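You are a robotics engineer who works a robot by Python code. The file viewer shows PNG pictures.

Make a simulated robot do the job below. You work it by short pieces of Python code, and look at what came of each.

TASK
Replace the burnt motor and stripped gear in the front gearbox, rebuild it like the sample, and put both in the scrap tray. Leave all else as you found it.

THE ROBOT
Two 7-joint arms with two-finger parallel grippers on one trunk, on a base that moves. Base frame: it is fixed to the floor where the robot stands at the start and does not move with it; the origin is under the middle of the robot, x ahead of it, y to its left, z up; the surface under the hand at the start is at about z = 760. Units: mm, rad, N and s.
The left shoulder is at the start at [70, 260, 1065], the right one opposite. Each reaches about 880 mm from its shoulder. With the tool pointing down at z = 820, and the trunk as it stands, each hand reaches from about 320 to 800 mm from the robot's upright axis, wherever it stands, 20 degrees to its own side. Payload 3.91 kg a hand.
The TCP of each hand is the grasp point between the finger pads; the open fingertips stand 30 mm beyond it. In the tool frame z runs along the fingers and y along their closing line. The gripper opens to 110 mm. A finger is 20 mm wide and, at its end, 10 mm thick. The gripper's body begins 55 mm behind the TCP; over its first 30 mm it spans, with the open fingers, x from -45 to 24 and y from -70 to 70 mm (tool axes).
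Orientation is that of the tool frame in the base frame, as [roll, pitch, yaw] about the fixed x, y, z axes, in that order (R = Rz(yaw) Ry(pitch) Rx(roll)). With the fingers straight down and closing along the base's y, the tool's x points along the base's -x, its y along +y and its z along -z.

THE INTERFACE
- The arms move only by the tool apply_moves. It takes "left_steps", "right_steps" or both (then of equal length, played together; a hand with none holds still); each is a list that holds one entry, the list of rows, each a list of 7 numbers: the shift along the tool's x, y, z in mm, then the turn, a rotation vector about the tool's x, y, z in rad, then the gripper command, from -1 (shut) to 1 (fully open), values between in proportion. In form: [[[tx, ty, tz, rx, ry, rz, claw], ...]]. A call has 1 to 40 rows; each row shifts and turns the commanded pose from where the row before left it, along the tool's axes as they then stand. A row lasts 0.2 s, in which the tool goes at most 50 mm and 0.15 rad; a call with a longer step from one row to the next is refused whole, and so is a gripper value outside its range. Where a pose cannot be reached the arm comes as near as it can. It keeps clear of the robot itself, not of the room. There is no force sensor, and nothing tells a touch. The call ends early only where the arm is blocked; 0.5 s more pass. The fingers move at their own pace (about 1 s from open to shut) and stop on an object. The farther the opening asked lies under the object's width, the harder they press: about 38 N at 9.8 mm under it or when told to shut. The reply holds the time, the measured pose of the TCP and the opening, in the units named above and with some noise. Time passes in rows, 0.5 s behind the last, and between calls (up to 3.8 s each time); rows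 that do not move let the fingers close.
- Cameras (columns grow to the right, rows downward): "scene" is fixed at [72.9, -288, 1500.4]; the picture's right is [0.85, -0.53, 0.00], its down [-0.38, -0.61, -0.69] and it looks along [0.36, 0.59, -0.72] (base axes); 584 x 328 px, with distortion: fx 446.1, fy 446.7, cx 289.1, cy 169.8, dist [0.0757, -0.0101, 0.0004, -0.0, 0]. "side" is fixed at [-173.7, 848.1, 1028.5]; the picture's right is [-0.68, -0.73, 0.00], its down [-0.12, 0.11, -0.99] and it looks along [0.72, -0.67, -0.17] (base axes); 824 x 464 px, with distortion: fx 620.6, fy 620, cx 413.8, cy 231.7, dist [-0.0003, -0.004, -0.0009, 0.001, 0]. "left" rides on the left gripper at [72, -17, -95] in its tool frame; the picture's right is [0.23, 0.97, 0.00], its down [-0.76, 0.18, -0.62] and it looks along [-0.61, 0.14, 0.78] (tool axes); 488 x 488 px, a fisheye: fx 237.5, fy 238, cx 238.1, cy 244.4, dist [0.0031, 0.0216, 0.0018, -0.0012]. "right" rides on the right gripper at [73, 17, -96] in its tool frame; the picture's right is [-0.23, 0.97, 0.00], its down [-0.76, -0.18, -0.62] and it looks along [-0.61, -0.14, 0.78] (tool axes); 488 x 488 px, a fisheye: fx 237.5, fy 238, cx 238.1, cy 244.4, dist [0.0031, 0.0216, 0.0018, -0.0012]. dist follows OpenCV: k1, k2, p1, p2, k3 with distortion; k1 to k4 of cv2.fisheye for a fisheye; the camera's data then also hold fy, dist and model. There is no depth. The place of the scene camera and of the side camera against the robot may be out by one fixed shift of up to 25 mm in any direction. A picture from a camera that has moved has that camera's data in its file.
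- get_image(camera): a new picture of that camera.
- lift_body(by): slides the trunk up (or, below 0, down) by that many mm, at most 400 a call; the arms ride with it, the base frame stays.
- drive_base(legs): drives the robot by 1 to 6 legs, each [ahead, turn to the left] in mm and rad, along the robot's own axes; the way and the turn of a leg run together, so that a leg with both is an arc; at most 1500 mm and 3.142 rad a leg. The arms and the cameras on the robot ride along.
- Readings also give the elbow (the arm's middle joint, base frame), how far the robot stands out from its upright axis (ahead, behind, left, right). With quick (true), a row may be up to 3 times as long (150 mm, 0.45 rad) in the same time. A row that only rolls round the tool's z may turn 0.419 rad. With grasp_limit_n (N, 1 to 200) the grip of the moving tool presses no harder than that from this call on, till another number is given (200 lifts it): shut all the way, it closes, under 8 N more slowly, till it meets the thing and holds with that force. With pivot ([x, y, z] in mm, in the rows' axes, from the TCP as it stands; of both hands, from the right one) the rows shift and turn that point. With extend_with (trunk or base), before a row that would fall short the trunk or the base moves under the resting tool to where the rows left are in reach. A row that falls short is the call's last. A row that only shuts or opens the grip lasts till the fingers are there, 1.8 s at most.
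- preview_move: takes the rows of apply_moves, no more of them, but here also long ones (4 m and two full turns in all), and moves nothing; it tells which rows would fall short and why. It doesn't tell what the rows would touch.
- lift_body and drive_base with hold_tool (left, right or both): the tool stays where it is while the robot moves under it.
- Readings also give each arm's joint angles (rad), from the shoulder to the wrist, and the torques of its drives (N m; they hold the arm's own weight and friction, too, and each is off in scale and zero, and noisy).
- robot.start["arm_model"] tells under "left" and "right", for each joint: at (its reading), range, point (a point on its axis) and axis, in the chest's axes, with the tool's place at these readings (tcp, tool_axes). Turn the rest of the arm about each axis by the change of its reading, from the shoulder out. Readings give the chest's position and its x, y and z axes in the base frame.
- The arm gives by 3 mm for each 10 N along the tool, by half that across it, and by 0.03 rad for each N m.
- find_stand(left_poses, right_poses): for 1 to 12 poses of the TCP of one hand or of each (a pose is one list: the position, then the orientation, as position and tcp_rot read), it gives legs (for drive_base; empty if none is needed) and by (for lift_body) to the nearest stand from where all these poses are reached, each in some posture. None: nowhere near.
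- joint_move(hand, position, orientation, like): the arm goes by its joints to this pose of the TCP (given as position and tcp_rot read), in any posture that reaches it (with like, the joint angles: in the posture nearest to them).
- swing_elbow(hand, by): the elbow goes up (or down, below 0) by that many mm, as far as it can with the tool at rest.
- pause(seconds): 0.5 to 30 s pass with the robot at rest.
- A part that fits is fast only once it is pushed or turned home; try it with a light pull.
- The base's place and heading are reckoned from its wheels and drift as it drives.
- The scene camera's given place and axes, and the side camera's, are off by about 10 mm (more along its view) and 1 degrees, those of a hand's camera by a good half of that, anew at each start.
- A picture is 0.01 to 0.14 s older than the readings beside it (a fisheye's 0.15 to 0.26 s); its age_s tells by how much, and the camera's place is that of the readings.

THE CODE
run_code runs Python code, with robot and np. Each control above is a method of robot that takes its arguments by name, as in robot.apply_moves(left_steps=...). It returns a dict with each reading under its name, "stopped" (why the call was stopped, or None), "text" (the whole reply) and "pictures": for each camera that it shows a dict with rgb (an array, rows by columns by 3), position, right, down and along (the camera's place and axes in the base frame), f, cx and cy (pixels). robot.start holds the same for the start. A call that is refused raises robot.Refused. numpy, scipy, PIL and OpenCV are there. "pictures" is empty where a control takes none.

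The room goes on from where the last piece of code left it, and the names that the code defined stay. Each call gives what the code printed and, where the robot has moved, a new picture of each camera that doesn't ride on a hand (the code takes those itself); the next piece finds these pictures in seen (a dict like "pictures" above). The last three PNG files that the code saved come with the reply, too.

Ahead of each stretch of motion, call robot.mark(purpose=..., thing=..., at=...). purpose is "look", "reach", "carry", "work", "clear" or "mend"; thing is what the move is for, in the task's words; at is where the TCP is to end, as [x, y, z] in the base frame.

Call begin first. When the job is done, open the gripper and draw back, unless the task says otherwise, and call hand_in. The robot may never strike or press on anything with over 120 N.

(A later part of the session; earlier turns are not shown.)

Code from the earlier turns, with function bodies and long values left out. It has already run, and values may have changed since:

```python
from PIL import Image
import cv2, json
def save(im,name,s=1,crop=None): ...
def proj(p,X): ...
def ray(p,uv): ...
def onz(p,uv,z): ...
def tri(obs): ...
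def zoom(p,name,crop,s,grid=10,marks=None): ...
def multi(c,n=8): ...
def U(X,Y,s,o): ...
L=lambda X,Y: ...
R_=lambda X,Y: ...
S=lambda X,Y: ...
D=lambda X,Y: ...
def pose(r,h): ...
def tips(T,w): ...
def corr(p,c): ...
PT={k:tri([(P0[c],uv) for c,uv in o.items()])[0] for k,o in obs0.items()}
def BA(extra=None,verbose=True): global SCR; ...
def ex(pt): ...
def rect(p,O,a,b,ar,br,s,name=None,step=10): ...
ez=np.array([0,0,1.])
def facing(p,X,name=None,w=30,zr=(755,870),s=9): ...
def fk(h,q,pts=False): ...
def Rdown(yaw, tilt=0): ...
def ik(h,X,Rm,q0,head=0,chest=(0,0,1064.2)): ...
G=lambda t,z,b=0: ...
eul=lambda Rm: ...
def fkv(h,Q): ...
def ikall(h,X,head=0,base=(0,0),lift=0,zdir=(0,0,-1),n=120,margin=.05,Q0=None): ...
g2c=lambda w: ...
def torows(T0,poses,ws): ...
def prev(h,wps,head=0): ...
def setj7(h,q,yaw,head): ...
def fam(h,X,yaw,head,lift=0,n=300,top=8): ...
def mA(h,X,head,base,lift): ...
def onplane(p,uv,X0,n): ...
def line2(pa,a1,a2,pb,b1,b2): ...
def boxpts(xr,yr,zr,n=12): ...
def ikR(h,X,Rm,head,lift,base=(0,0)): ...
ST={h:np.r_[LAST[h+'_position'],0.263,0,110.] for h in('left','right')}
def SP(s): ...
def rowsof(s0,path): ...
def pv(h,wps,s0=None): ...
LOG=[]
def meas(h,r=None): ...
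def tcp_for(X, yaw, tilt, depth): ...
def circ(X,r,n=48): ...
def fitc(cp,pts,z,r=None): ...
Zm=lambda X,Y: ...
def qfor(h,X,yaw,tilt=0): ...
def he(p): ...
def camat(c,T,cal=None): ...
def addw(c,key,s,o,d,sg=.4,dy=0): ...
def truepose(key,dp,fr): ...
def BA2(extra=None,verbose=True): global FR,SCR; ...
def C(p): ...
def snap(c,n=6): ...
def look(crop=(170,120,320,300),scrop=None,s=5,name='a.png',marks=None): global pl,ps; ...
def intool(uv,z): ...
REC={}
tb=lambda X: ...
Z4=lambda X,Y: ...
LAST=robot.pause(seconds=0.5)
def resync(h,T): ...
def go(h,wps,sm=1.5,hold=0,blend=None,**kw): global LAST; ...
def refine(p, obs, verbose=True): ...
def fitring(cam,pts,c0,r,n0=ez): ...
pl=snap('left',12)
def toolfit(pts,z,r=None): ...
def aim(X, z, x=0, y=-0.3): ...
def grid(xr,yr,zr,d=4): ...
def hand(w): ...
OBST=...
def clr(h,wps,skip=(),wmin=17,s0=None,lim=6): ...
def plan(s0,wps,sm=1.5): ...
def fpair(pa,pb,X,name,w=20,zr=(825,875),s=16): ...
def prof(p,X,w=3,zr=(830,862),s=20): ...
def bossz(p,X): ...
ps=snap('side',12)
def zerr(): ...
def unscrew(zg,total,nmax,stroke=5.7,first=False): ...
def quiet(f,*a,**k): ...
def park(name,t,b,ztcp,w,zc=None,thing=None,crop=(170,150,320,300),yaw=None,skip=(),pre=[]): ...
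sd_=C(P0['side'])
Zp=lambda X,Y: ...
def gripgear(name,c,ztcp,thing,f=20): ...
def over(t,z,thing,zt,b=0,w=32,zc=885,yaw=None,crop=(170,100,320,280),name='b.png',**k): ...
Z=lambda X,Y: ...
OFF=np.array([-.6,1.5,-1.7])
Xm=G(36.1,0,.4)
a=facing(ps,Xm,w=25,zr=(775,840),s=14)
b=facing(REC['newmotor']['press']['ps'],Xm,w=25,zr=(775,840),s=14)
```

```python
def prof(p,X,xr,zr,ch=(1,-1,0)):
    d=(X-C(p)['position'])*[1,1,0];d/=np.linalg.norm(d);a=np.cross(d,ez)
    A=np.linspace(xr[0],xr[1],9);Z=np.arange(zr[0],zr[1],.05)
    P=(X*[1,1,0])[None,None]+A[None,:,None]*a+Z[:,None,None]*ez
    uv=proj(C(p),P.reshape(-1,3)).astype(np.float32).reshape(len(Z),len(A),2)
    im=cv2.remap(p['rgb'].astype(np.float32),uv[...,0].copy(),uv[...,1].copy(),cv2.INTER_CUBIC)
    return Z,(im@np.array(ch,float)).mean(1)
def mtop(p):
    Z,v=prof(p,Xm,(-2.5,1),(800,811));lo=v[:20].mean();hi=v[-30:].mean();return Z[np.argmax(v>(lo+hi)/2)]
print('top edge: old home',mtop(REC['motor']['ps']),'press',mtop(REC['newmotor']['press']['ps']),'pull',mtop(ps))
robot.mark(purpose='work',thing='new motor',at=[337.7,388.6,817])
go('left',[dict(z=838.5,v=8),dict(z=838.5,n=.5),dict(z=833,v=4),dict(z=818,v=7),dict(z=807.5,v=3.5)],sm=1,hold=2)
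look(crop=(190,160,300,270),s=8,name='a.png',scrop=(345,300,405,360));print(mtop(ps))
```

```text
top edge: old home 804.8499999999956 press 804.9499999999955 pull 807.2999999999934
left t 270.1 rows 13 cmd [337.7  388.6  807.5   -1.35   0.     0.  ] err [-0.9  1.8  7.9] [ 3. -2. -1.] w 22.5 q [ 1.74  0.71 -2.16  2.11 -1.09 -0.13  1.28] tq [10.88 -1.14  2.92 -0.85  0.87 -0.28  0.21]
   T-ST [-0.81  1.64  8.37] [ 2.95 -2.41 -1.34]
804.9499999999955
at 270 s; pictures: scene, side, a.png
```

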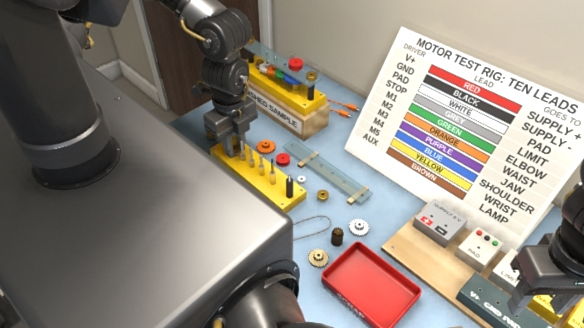

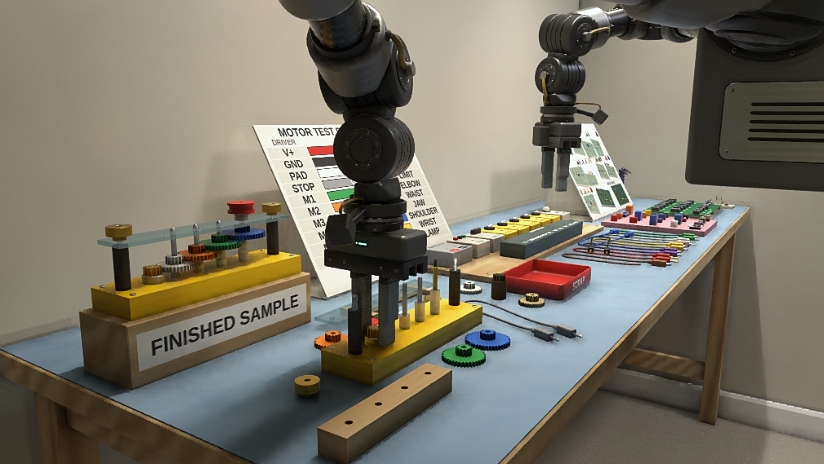

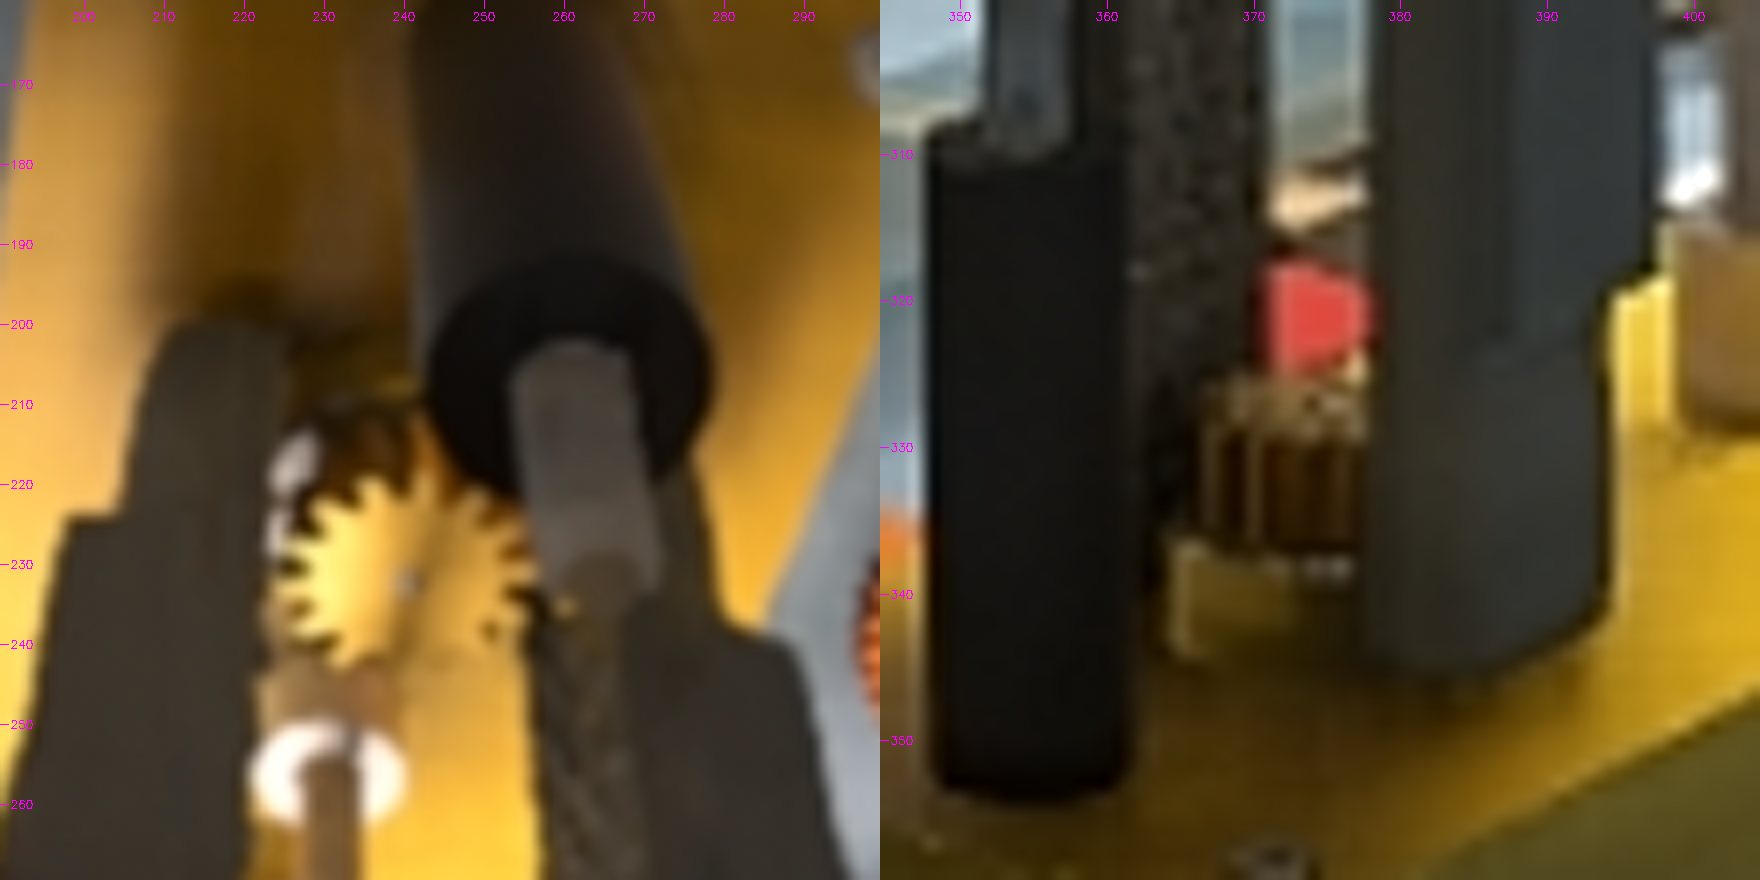

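```python
go('left',[dict(z=816.5,v=4),dict(z=818.15,v=.8)],sm=1,hold=1)
look(crop=(190,160,300,270),s=8,name='a.png',scrop=(345,300,405,360));print(mtop(ps))
```

```text
left t 271.6 rows 7 cmd [337.7  388.6  818.15  -1.35   0.     0.  ] err [-0.6   3.3  -1.85] [-1.  1. -3.] w 22.5 q [ 1.74  0.72 -2.15  2.12 -1.1  -0.12  1.29] tq [19.27 -0.15  6.7  -0.25 -0.14 -0.14  0.24]
   T-ST [-0.58  2.8  -0.84] [-1.41  1.57 -0.89]
805.549999999995
at 272 s; pictures: scene, side, a.png
```

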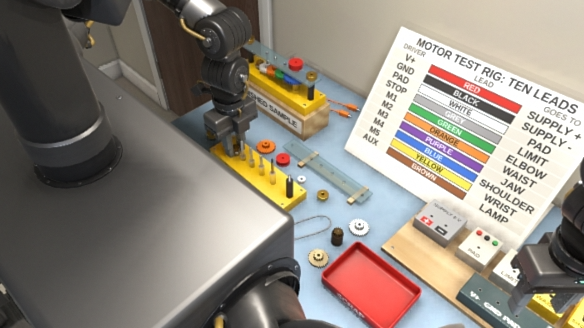

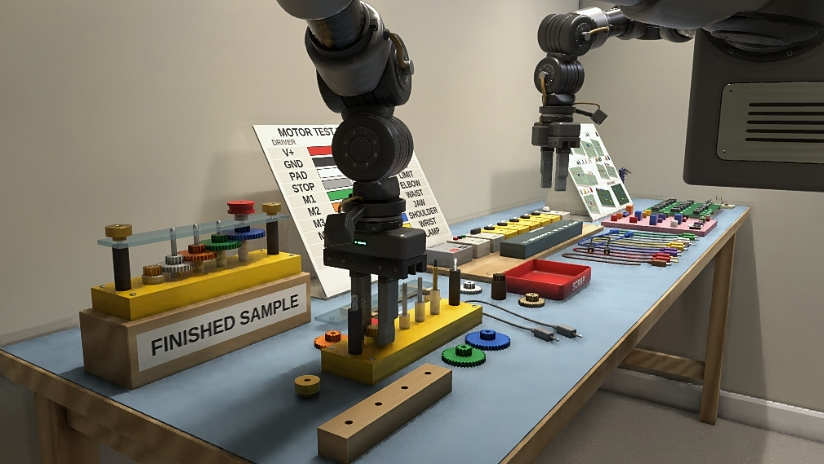

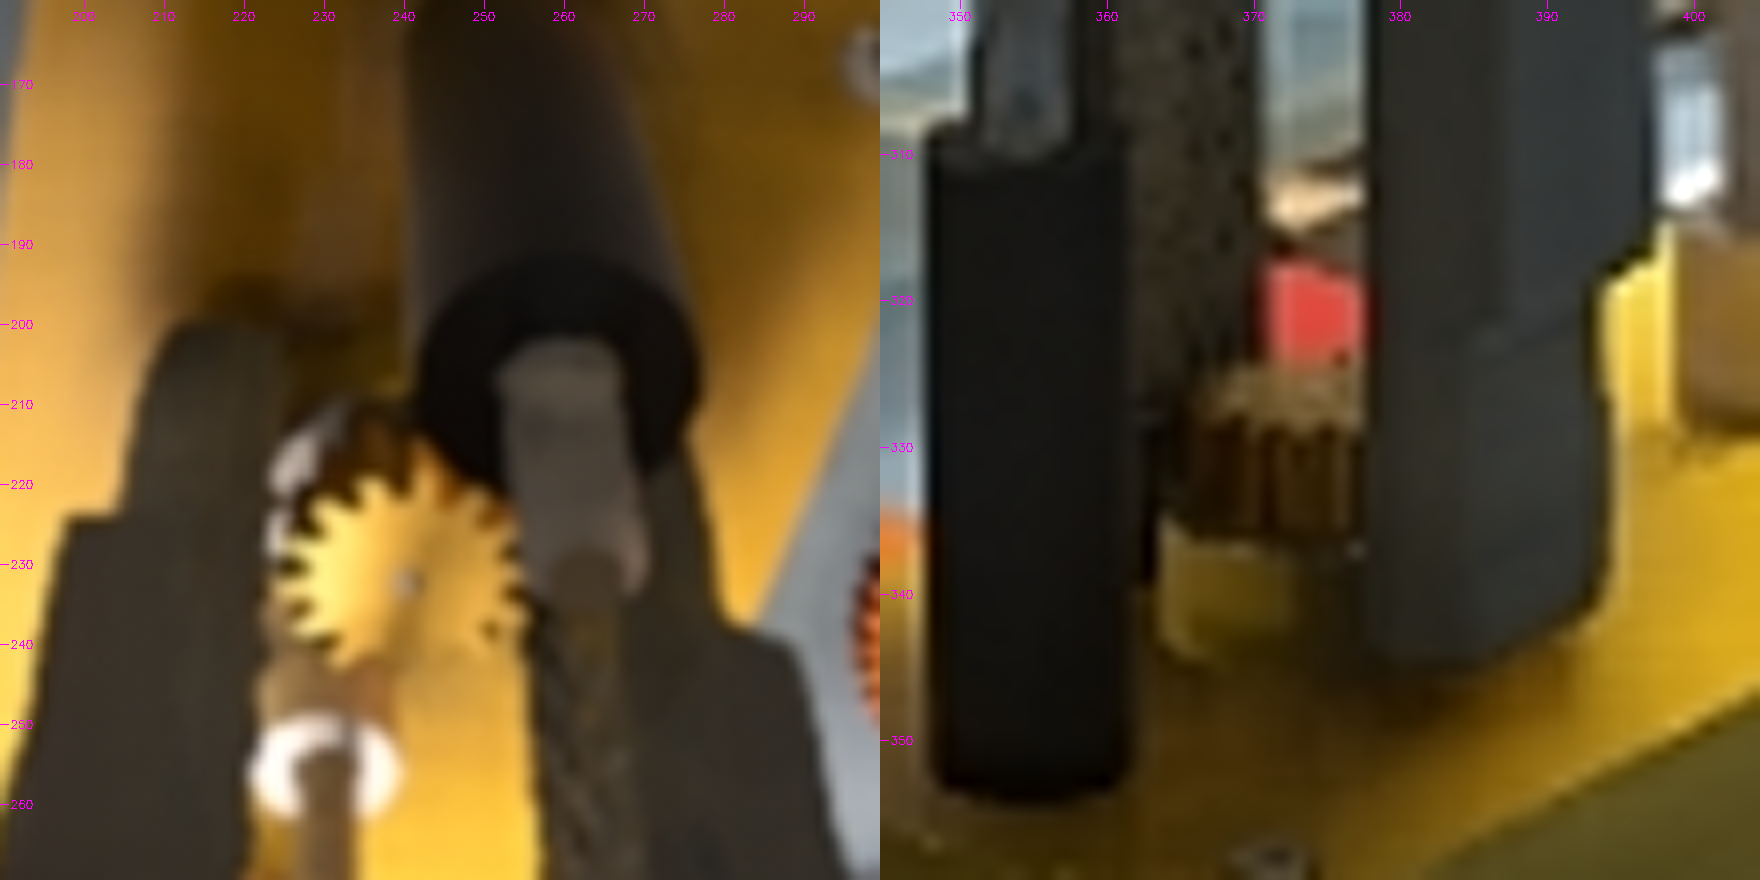

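```python
go('left',[dict(p=[337.9,388.4,815.5],n=1)],sm=0)
ng=np.array([462.4,81.9,0.]);OBST['newgear']=(tb(ng)[0],tb(ng)[1],21.3,760,766)
robot.mark(purpose='clear',thing='new motor',at=[337.9,388.4,890])
go('left',[dict(w=32,n=1)],sm=0)
look(crop=(190,160,300,270),s=8,name='a.png',scrop=(345,300,405,360));print(mtop(ps));REC['newmotor']['rel']=dict(ST=ST['left'].copy(),pl=pl,ps=ps)
p=ng+[0,0,815]-OFF
W=[dict(z=835,v=14),dict(z=895,v=30),dict(p=G(250,897,40),v=36),dict(p=p+[0,0,35],v=34,w=30),dict(p=p+[0,0,8],v=18),dict(p=p,v=7)]
near=clr('left',W+[dict(z=799)]);assert all(v>.8 for v in near.values())
robot.mark(purpose='reach',thing='new gear',at=[462.4,81.9,797.5])
go('left',W,hold=2);look(crop=(180,150,310,280),s=6,name='b.png')
```

```text
left t 272.0 rows 1 cmd [337.9  388.4  815.5   -1.35   0.     0.  ] err [-1.2  2.8  1.3] [-2.  0.  0.] w 22.5 q [ 1.74  0.72 -2.15  2.11 -1.1  -0.12  1.29] tq [17.2  -0.78  6.21 -0.95 -0.02 -0.32  0.18]
left t 272.6 rows 1 cmd [337.9  388.4  815.5   -1.35   0.    32.  ] err [-1.5  2.5  0.9] [-1.  0.  0.] w 32.4 q [ 1.74  0.72 -2.15  2.11 -1.1  -0.13  1.29] tq [18.81 -0.89  6.52 -0.67 -0.24  0.09  0.2 ]
   T-ST [-1.19  3.05  0.4 ] [-0.73  0.13  0.61]
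805.0999999999954
   near: {'base': 0.0, 't4': 5.5, 'newgear': 1.3, 'motor': 4.0}
Traceback (most recent call last):
  File "code103", line 8, in <module>
    near=clr('left',W+[dict(z=799)]);assert all(v>.8 for v in near.values())
                                            ~~~^^^^^^^^^^^^^^^^^^^^^^^^^^^^^
AssertionError
at 273 s; pictures: scene, side, a.png
```

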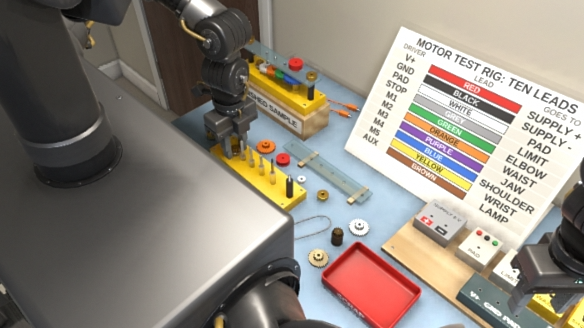

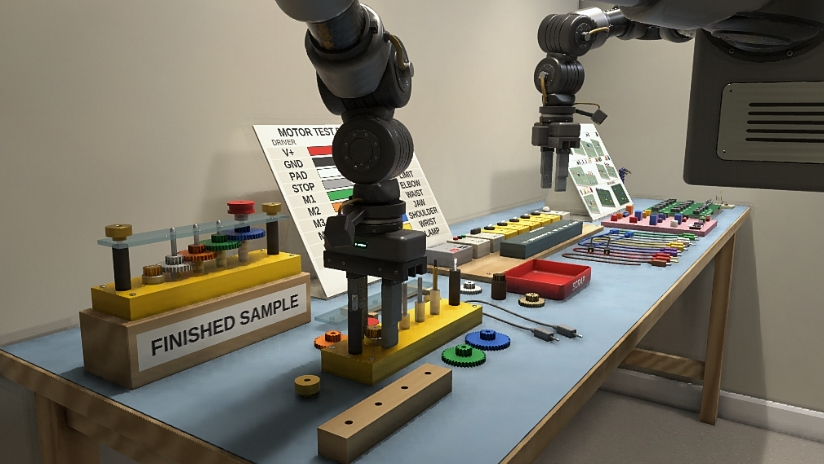

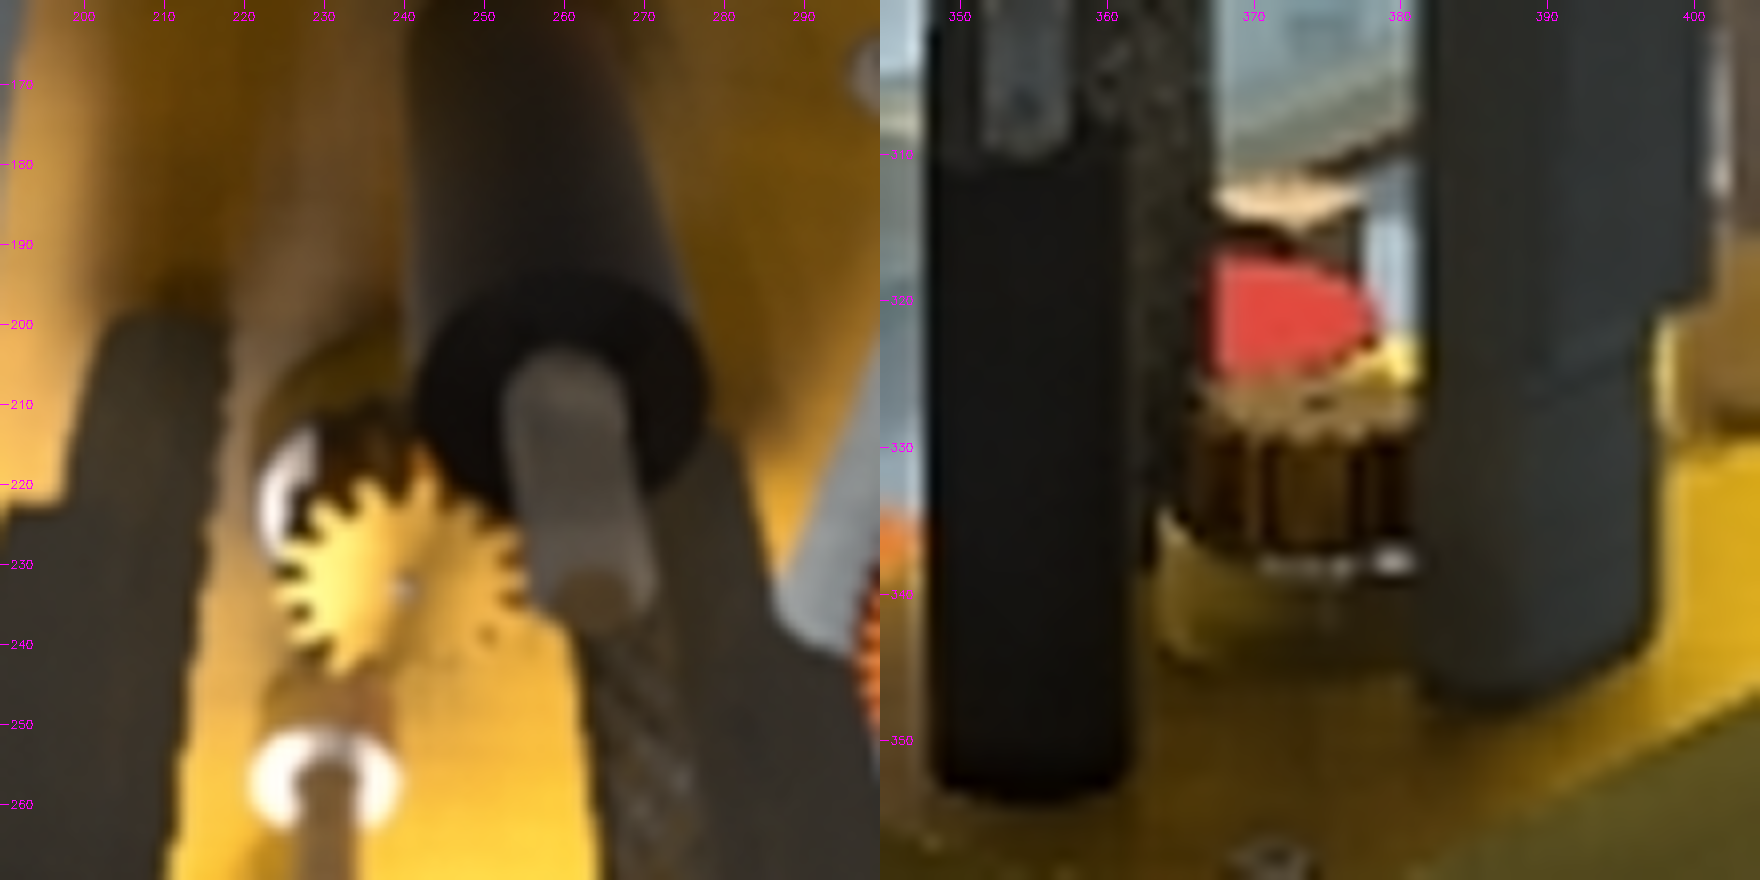

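```python
robot.mark(purpose='reach',thing='new gear',at=[462.4,81.9,797.5])
go('left',W,hold=2);look(crop=(180,150,310,280),s=6,name='b.png')
```

```text
left t 276.9 rows 20 cmd [463.    80.4  816.7   -1.35   0.    30.  ] err [ 0.   2.8 -0.6] [-2.  0.  0.] w 30.3 q [ 1.69 -0.16 -2.02  1.52 -1.1   0.14  1.65] tq [20.47  1.28  6.71 -2.27 -0.09  0.04  0.16]
   T-ST [-0.52  2.62 -0.6 ] [-1.05 -0.18  0.52]
at 277 s; pictures: scene, side, b.png
```

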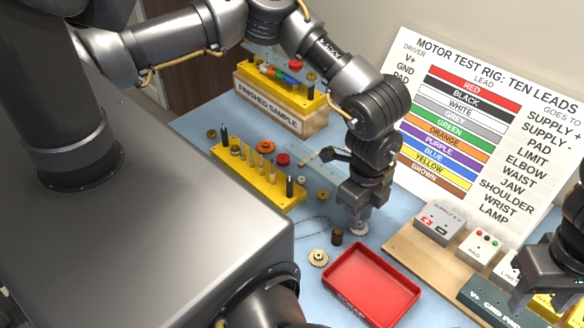

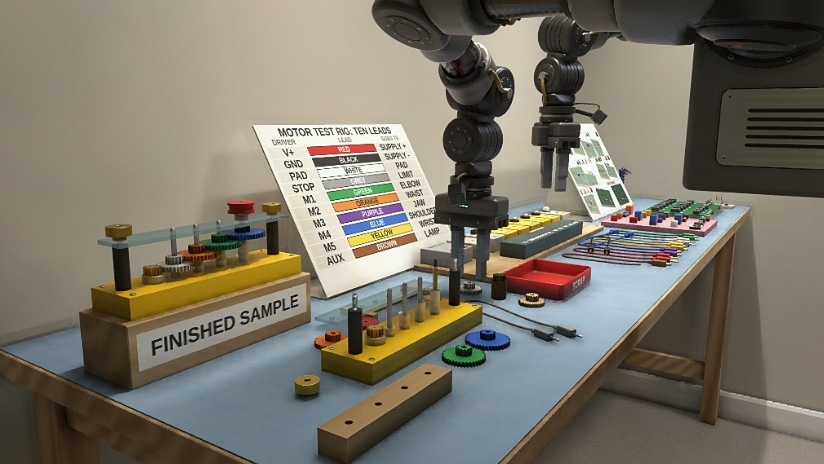

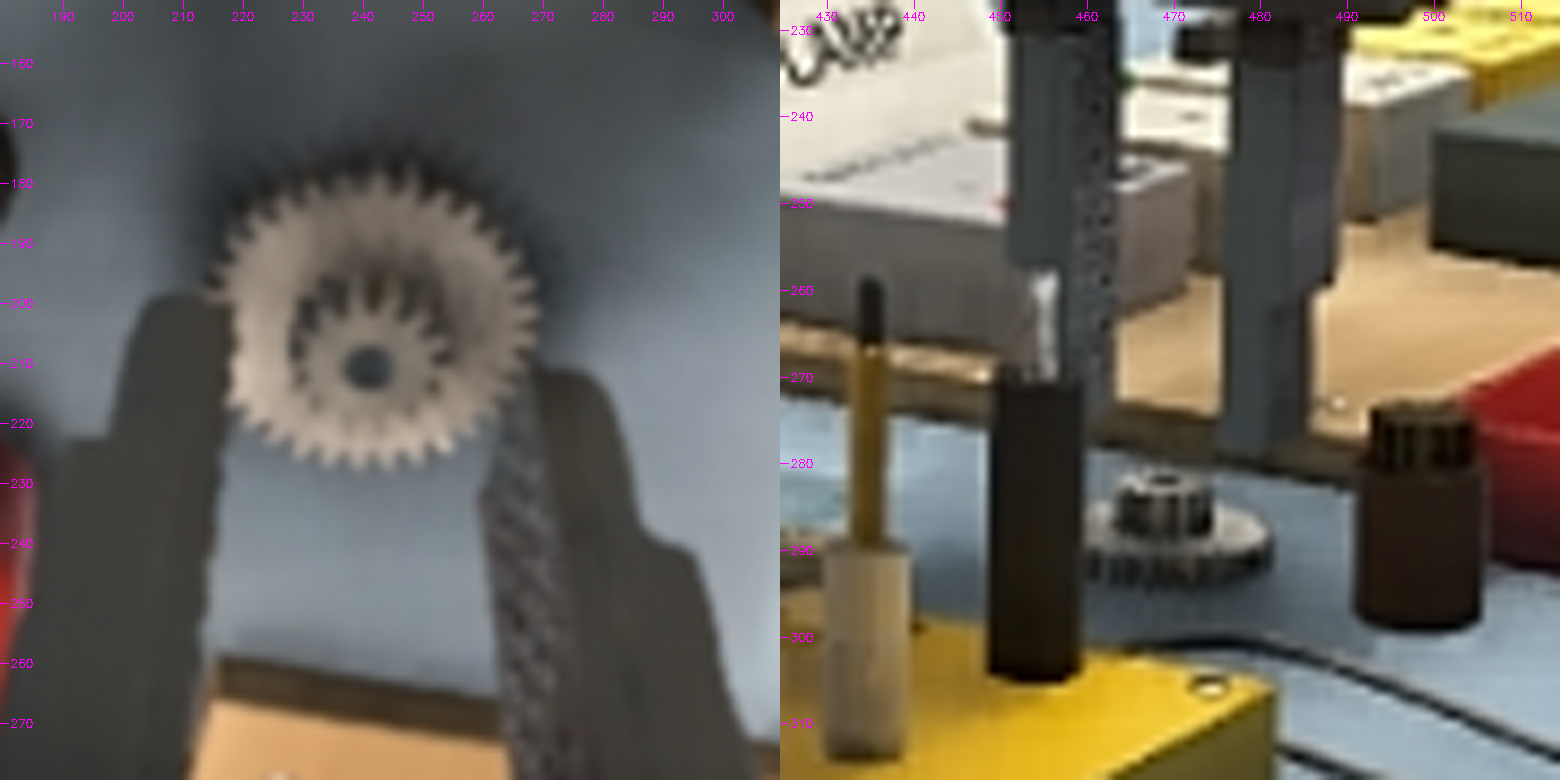

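```python
X=onz(C(pl),np.array([240.8,210.8]),776);print(X)
def pickg(name,X,z,thing,f=20,w=28,crop=(190,170,290,270)):
    p=aim(X,z,y=-.4);print(p)
    robot.mark(purpose='reach',thing=thing,at=list(p))
    go('left',[dict(p=p+[0,0,6],v=8,w=w),dict(p=p,v=4.5)],sm=1.2)
    go('left',[dict(w=0,n=1)],sm=0,grasp_limit_n=f)
    look(crop=crop,s=8,name='a.png');REC.setdefault(name,{})['pick']=dict(ST=ST['left'].copy(),pl=pl,ps=ps)
pickg('white',X,797.4,'new gear')
Image.fromarray(np.hstack([zoom(q,None,(215,195,265,255),12,5) for q in(pl,REC['old']['pl'],REC['old']['clear']['pl'])])).save('b.png')
print(REC['old']['ST'],REC['old']['pl']['T'][0],REC['old']['up']['ST'],REC['old']['clear']['ST'],PT['t1'])
```

```text
[463.47  81.94 776.  ]
[464.38  79.41 798.  ]
left t 278.1 rows 5 cmd [464.38  79.41 798.    -1.35   0.    28.  ] err [-0.58  2.49  0.7 ] [-1.  0.  0.] w 28.5 q [ 1.65 -0.17 -2.05  1.49 -1.09  0.12  1.63] tq [21.23  1.16  6.77 -2.38 -0.1  -0.1   0.1 ]
left t 279.2 rows 1 cmd [464.38  79.41 798.    -1.35   0.     0.  ] err [ 0.42  1.39 -1.2 ] [-1.  0.  0.] w 15.5 q [ 1.65 -0.17 -2.05  1.49 -1.09  0.12  1.63] tq [21.43  1.61  6.25 -1.77 -0.27  0.11  0.2 ]
   T-ST [-0.36  1.93 -0.76] [-0.18 -0.73  0.26]
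[342.39 363.99 832.41  -1.35   0.     0.  ] [342.85 364.87 831.78] [342.39 363.99 844.41  -1.35   0.     0.  ] [342.39 363.99 892.41  -1.35   0.     0.  ] [343.44 362.44 839.38]
at 279 s; pictures: scene, side, a.png, b.png
```

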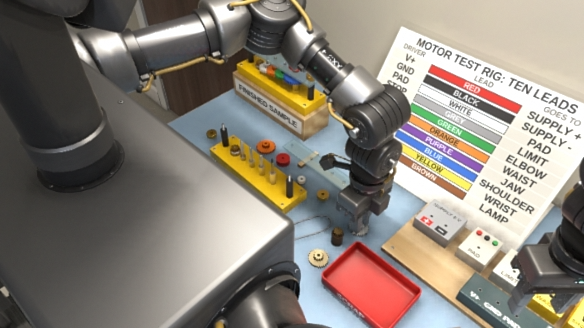

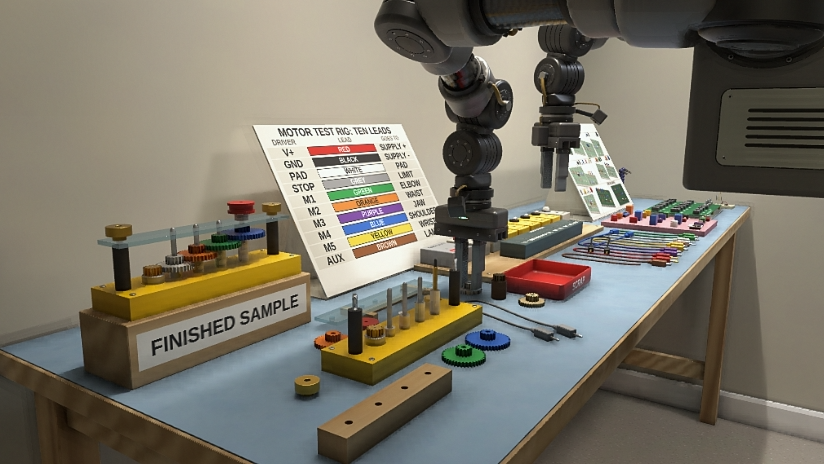

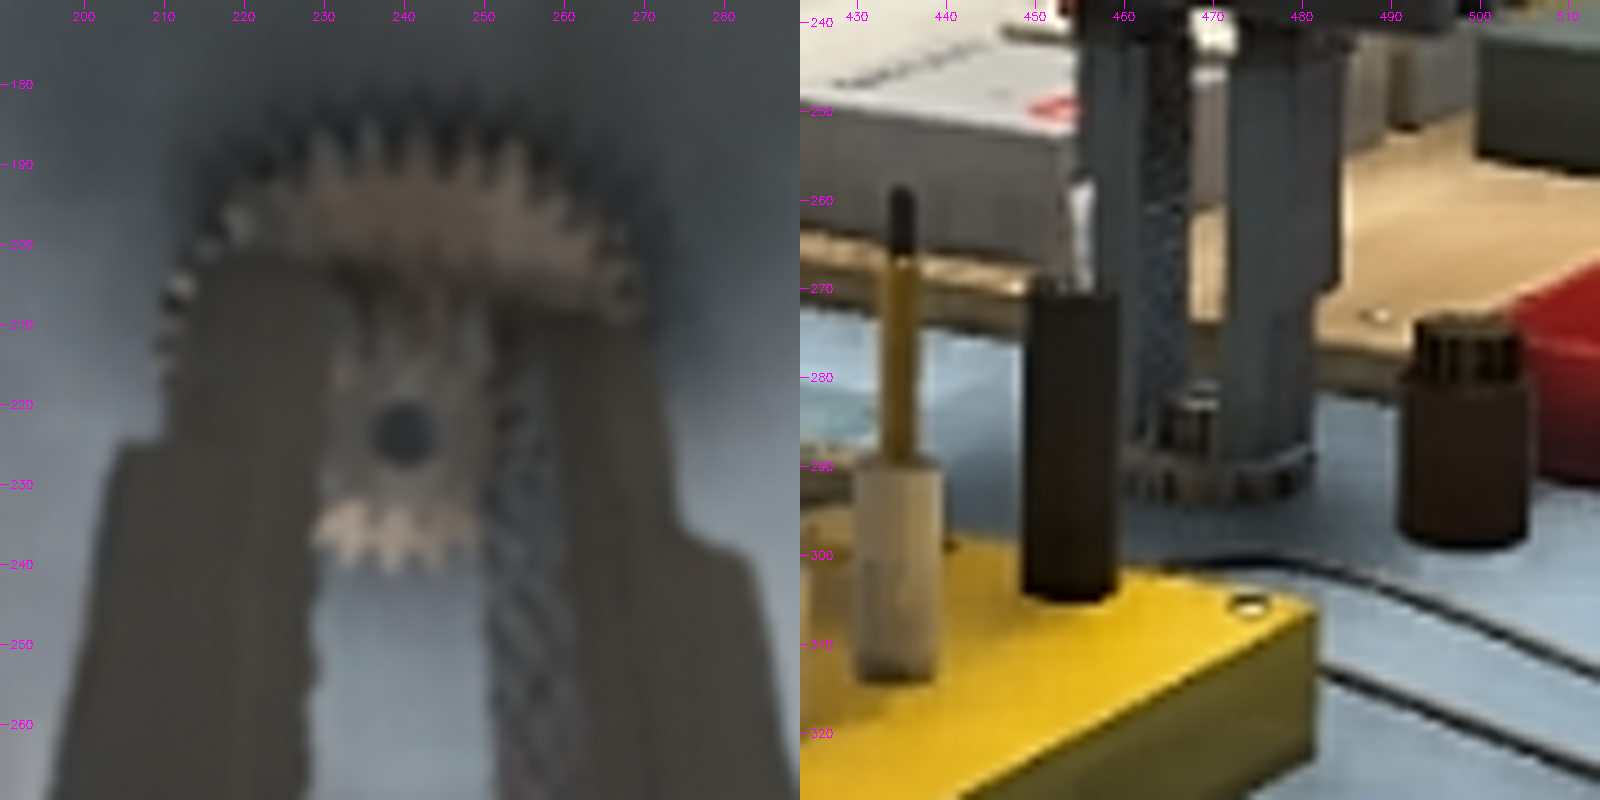

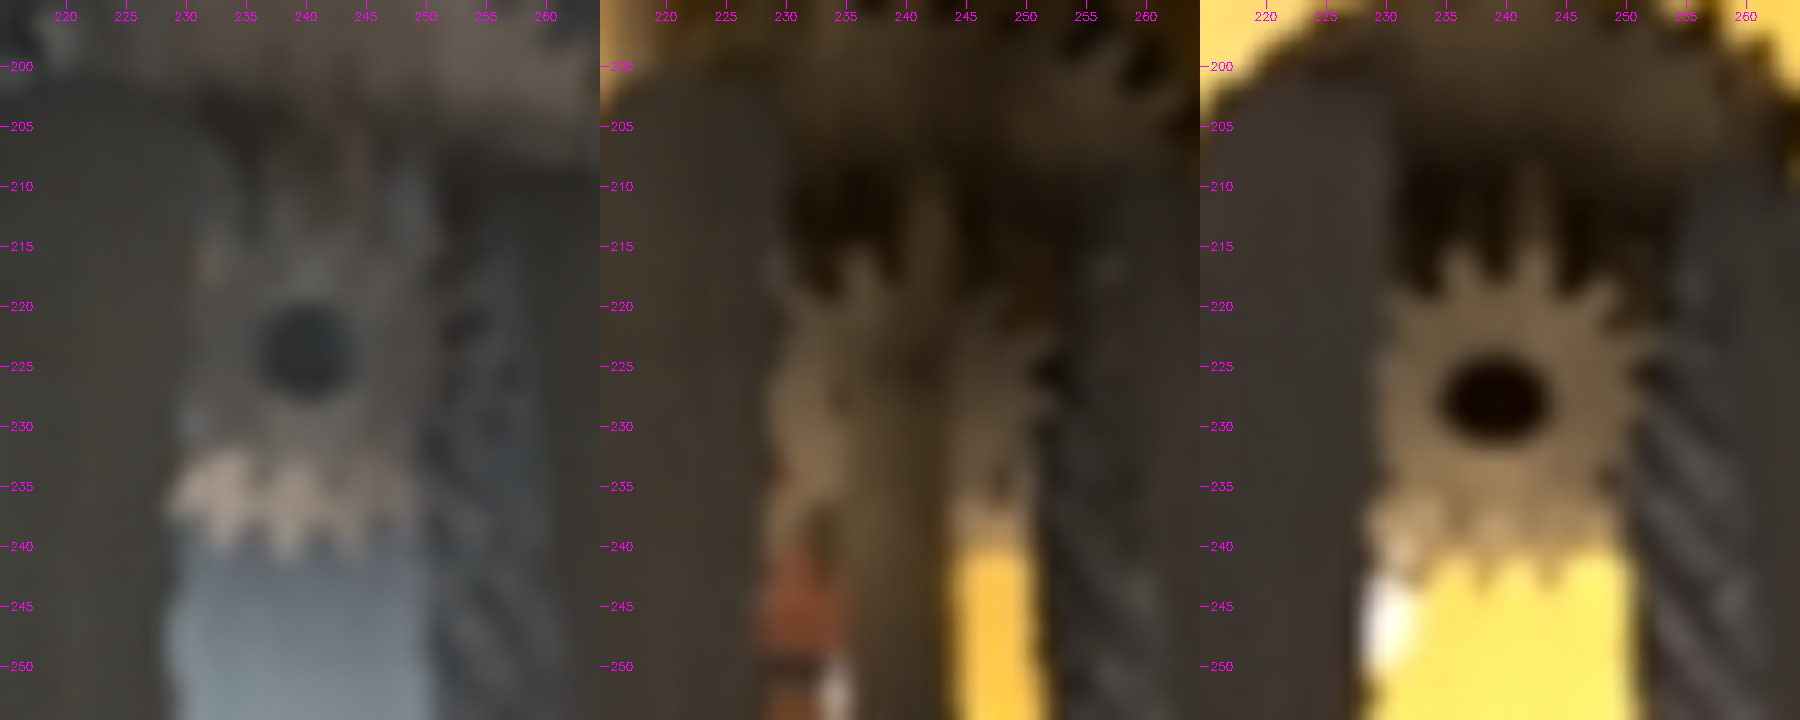

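```python
print(intool((240.0,223.9),21.2),intool((239.1,227.8),22.3))
for k,v in PT.items(): print(k,v,tb(v))
def strip(p,keys,pts=None,h=9,s=11,name=None):
    out=[]
    for k in keys:
        X=(pts or PT)[k];u=proj(C(p),X)[0]
        x0,y0=int(round(u[0]))-h,int(round(u[1]))-h
        if x0<0 or y0<0 or x0+2*h+1>p['rgb'].shape[1] or y0+2*h+1>p['rgb'].shape[0]: z=np.zeros(((2*h+1)*s,(2*h+1)*s,3),np.uint8)
        else: z=zoom(p,None,(x0,y0,x0+2*h+1,y0+2*h+1),s,5,marks=[u])
        cv2.putText(z,k+' %.1f %.1f'%tuple(u),(20,z.shape[0]-6),0,.45,(0,255,0),1);out.append(z)
    z=np.hstack(out)
    if name: Image.fromarray(z).save(name)
    return z
LM=dict(PT)
for k in('t1','t2','t3'): LM[k]=np.r_[PT[k][:2],842.8]
LM['sL']=np.r_[PT['nutL'][:2],850.5];LM['sR']=np.r_[PT['nutR'][:2],850.5];LM['t4']=G(165.2,858.5,0)
ks=['sNL','sFL','sL','m','t1','t2','t3','t4']
Image.fromarray(np.vstack([strip(q,ks,LM) for q in(REC['old']['clear']['pl'],REC['old']['up']['pl'],REC['motor']['clear']['pl'],REC['orange']['clear']['pl'])])).save('a.png')
Image.fromarray(np.vstack([strip(q,ks,LM) for q in(REC['old']['clear']['ps'],REC['motor']['clear']['ps'],ps)])).save('b.png')
```

```text
[ 0.47 -0.41 21.2 ] [-3.41 -0.09 22.3 ]
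sNL [300.87 426.33 784.76] [ -7.03 -27.56 784.76]
sFL [355.29 438.98 784.81] [ -7.37  28.32 784.81]
sNR [351.59 201.28 784.84] [223.67 -27.66 784.84]
sFR [406.08 211.3  784.73] [225.9   27.7  784.73]
nutL [329.3  425.55 852.32] [  0.     0.   852.32]
nutR [377.24 213.27 852.25] [217.62   0.   852.25]
red [365.63 264.43 860.69] [165.16  -0.06 860.69]
t1 [343.44 362.44 839.38] [ 64.67  -0.11 839.38]
t2 [350.3  332.49 839.27] [ 95.4   -0.01 839.27]
t3 [357.76 299.74 839.  ] [128.99   0.05 839.  ]
h1 [236.9  405.97 782.64] [ -1.26 -94.44 782.64]
h2 [227.61 446.94 782.64] [-43.27 -94.47 782.64]
h3 [218.66 488.05 782.65] [-85.34 -94.15 782.65]
m [337.78 390.47 801.77] [ 36.09   0.55 801.77]
at 279 s; pictures: a.png, b.png
```

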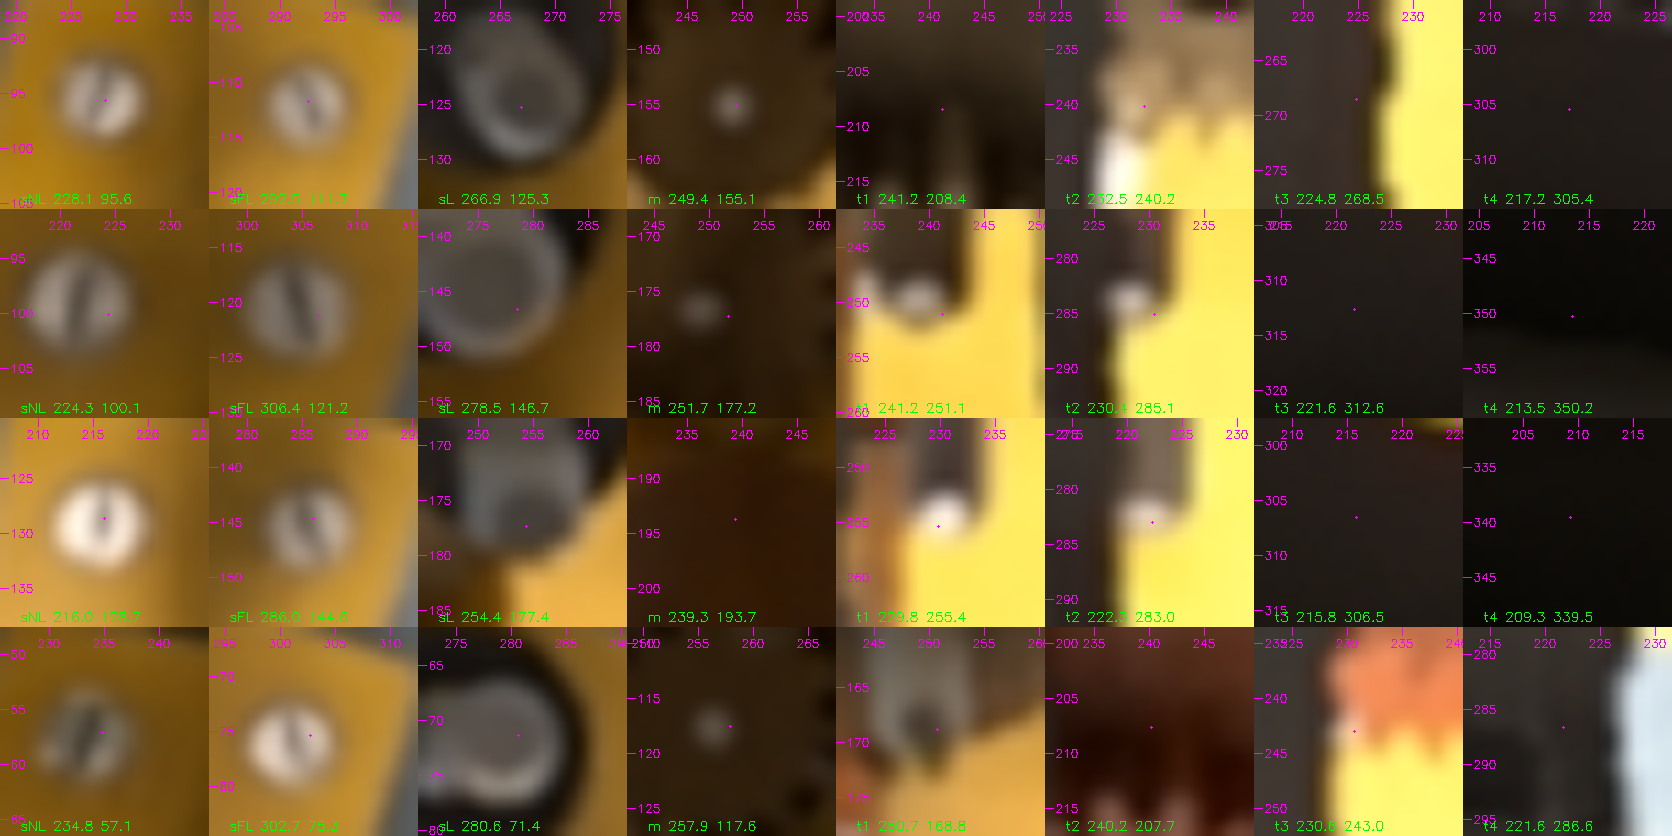

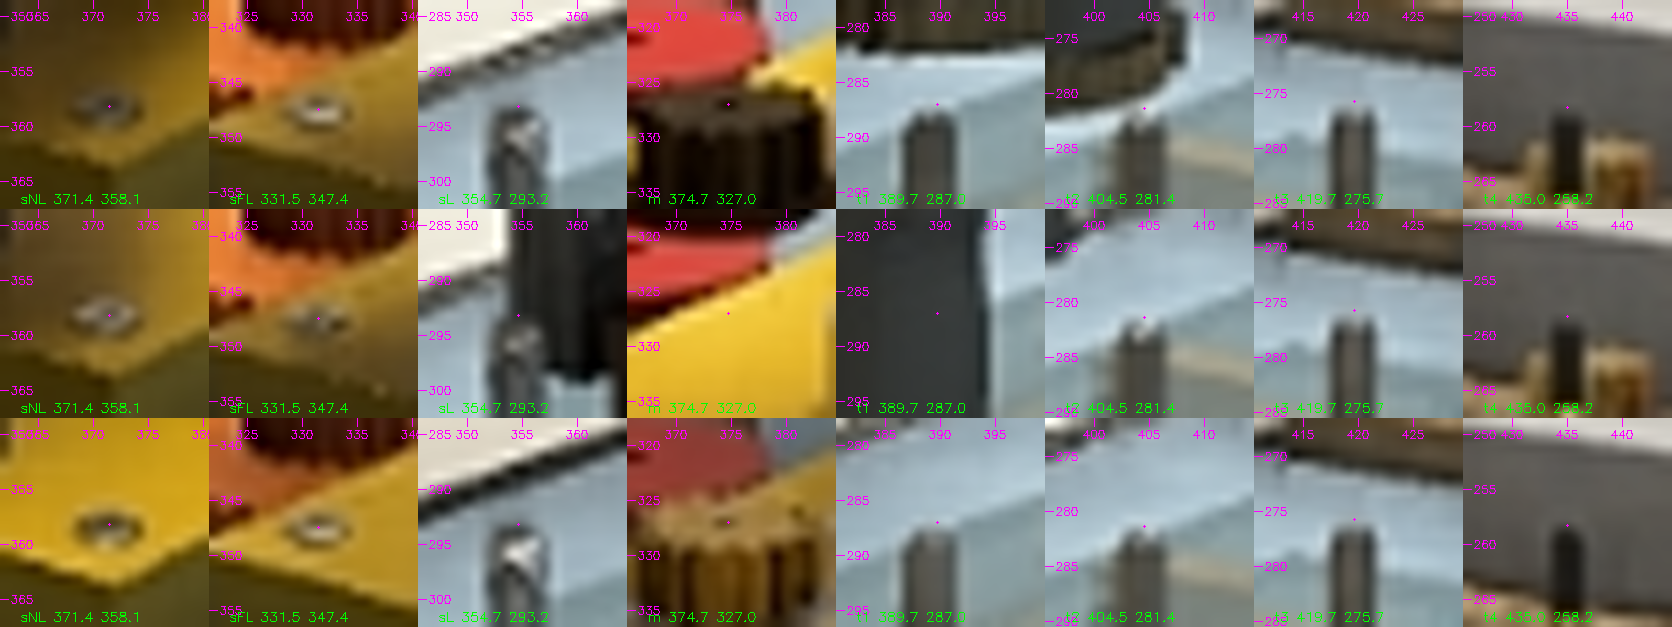

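```python
LM['sL'][2]=849.8
a=REC['motor']['clear']['pl'];refine(a,[(PT['sNL'],(215.7,129.4)),(PT['sFL'],(285.6,145.6)),(LM['sL'],(254.8,177.2))])
b=REC['orange']['clear']['pl'];refine(b,[(PT['sNL'],(233.5,57.8)),(PT['sFL'],(301.0,76.4)),(LM['sL'],(279.0,71.6)),(PT['m'],(256.3,117.8))])
c=REC['old']['up']['pl'];refine(c,[(PT['sNL'],(221.7,99.3)),(PT['sFL'],(304.5,120.8)),(LM['sL'],(275.8,144.7)),(PT['m'],(249.2,176.7))])
r=tri([(C(a),np.array([230.3,254.4])),(C(b),np.array([249.3,168.5])),(C(c),np.array([239.0,249.6])),(sd_,np.array([389.0,288.2]))]);print(r,tb(r[0]));LM['t1']=r[0]
r=tri([(C(a),np.array([222.0,282.2])),(C(c),np.array([228.2,283.6])),(sd_,np.array([404.1,282.4]))]);print(r,tb(r[0]));LM['t2']=r[0]
t,A=c['Tb'];print('old bore in up pic',tb(t+A@intool((239.1,227.8),22.3)))
```

```text
refine [-0.26  0.39  0.15  0.93 -0.37  0.1 ] res [ 0.33 -0.14  0.32 -0.43 -0.44  0.36] true-ST [ 0.13  2.62 -1.28]
   refine [ 0.7   0.73  0.17  1.09 -0.36  0.32] res [ 0.04 -0.14  0.38 -0.69 -0.4   0.37  0.31  0.23] true-ST [-0.05  2.21 -3.1 ]
   refine [ 1.44  0.1  -0.26  0.86 -0.78  0.29] res [ 0.43  0.06  0.1  -0.42 -0.51  0.26  0.43 -0.06] true-ST [ 0.82  1.49 -2.24]
(array([343.67, 362.71, 841.56]), [array([0.1, 0.1]), array([ 0.3, -0.1]), array([ 0.4, -0.5]), array([ 0.5, -0.2])]) [ 64.46   0.18 841.56]
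(array([349.98, 333.08, 842.01]), [array([ 0.3, -0.2]), array([ 0.1, -0.3]), array([ 0.3, -0.2])]) [ 94.75  -0.19 842.01]
old bore in up pic [ 64.98   0.21 819.85]
at 279 s; pictures: none, as the robot has not moved
```

```python
OBST.pop('newgear')
def cmdfor(X,xy,z,off,yaw=None):
    A=Rdown(ST['left'][3] if yaw is None else yaw,0)
    return np.r_[X[0],X[1],z]-A[:,0]*xy[0]-A[:,1]*xy[1]-np.array(off)
INH=intool((240.0,223.9),21.2)
p=cmdfor(LM['t1'],INH,883,(.2,2.0,-1.8));print(p)
W=[dict(d=(0,0,25),v=14),dict(p=G(320,905,45),v=32),dict(p=G(230,915,15),v=34),dict(p=np.r_[p[:2],910],v=32),dict(p=p+[0,0,8],v=14),dict(p=p,v=5)]
clr('left',W)
robot.mark(purpose='carry',thing='new gear',at=[p[0],p[1],832])
go('left',W,hold=2);look(crop=(190,150,300,270),s=7,name='a.png')
strip(pl,ks,LM,name='b.png')
Image.fromarray(np.hstack([facing(q,LM['t1'],w=30,zr=(825,875),s=15) for q in(ps,REC['old']['clear']['ps'])])).save('c.png')
```

```text
[343.97 360.34 884.8 ]
   near: {}
left t 283.3 rows 20 cmd [343.97 360.34 884.8   -1.35   0.     0.  ] err [-0.27  3.26 -1.6 ] [-1.  0.  0.] w 15.5 q [ 1.88  0.67 -2.07  2.21 -1.19  0.02  1.44] tq [18.99 -1.6   6.83 -0.78 -0.13 -0.03  0.27]
   T-ST [-0.96  4.06 -2.18] [-1.55 -0.26  1.56]
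at 283 s; pictures: scene, side, a.png, b.png, c.png
```

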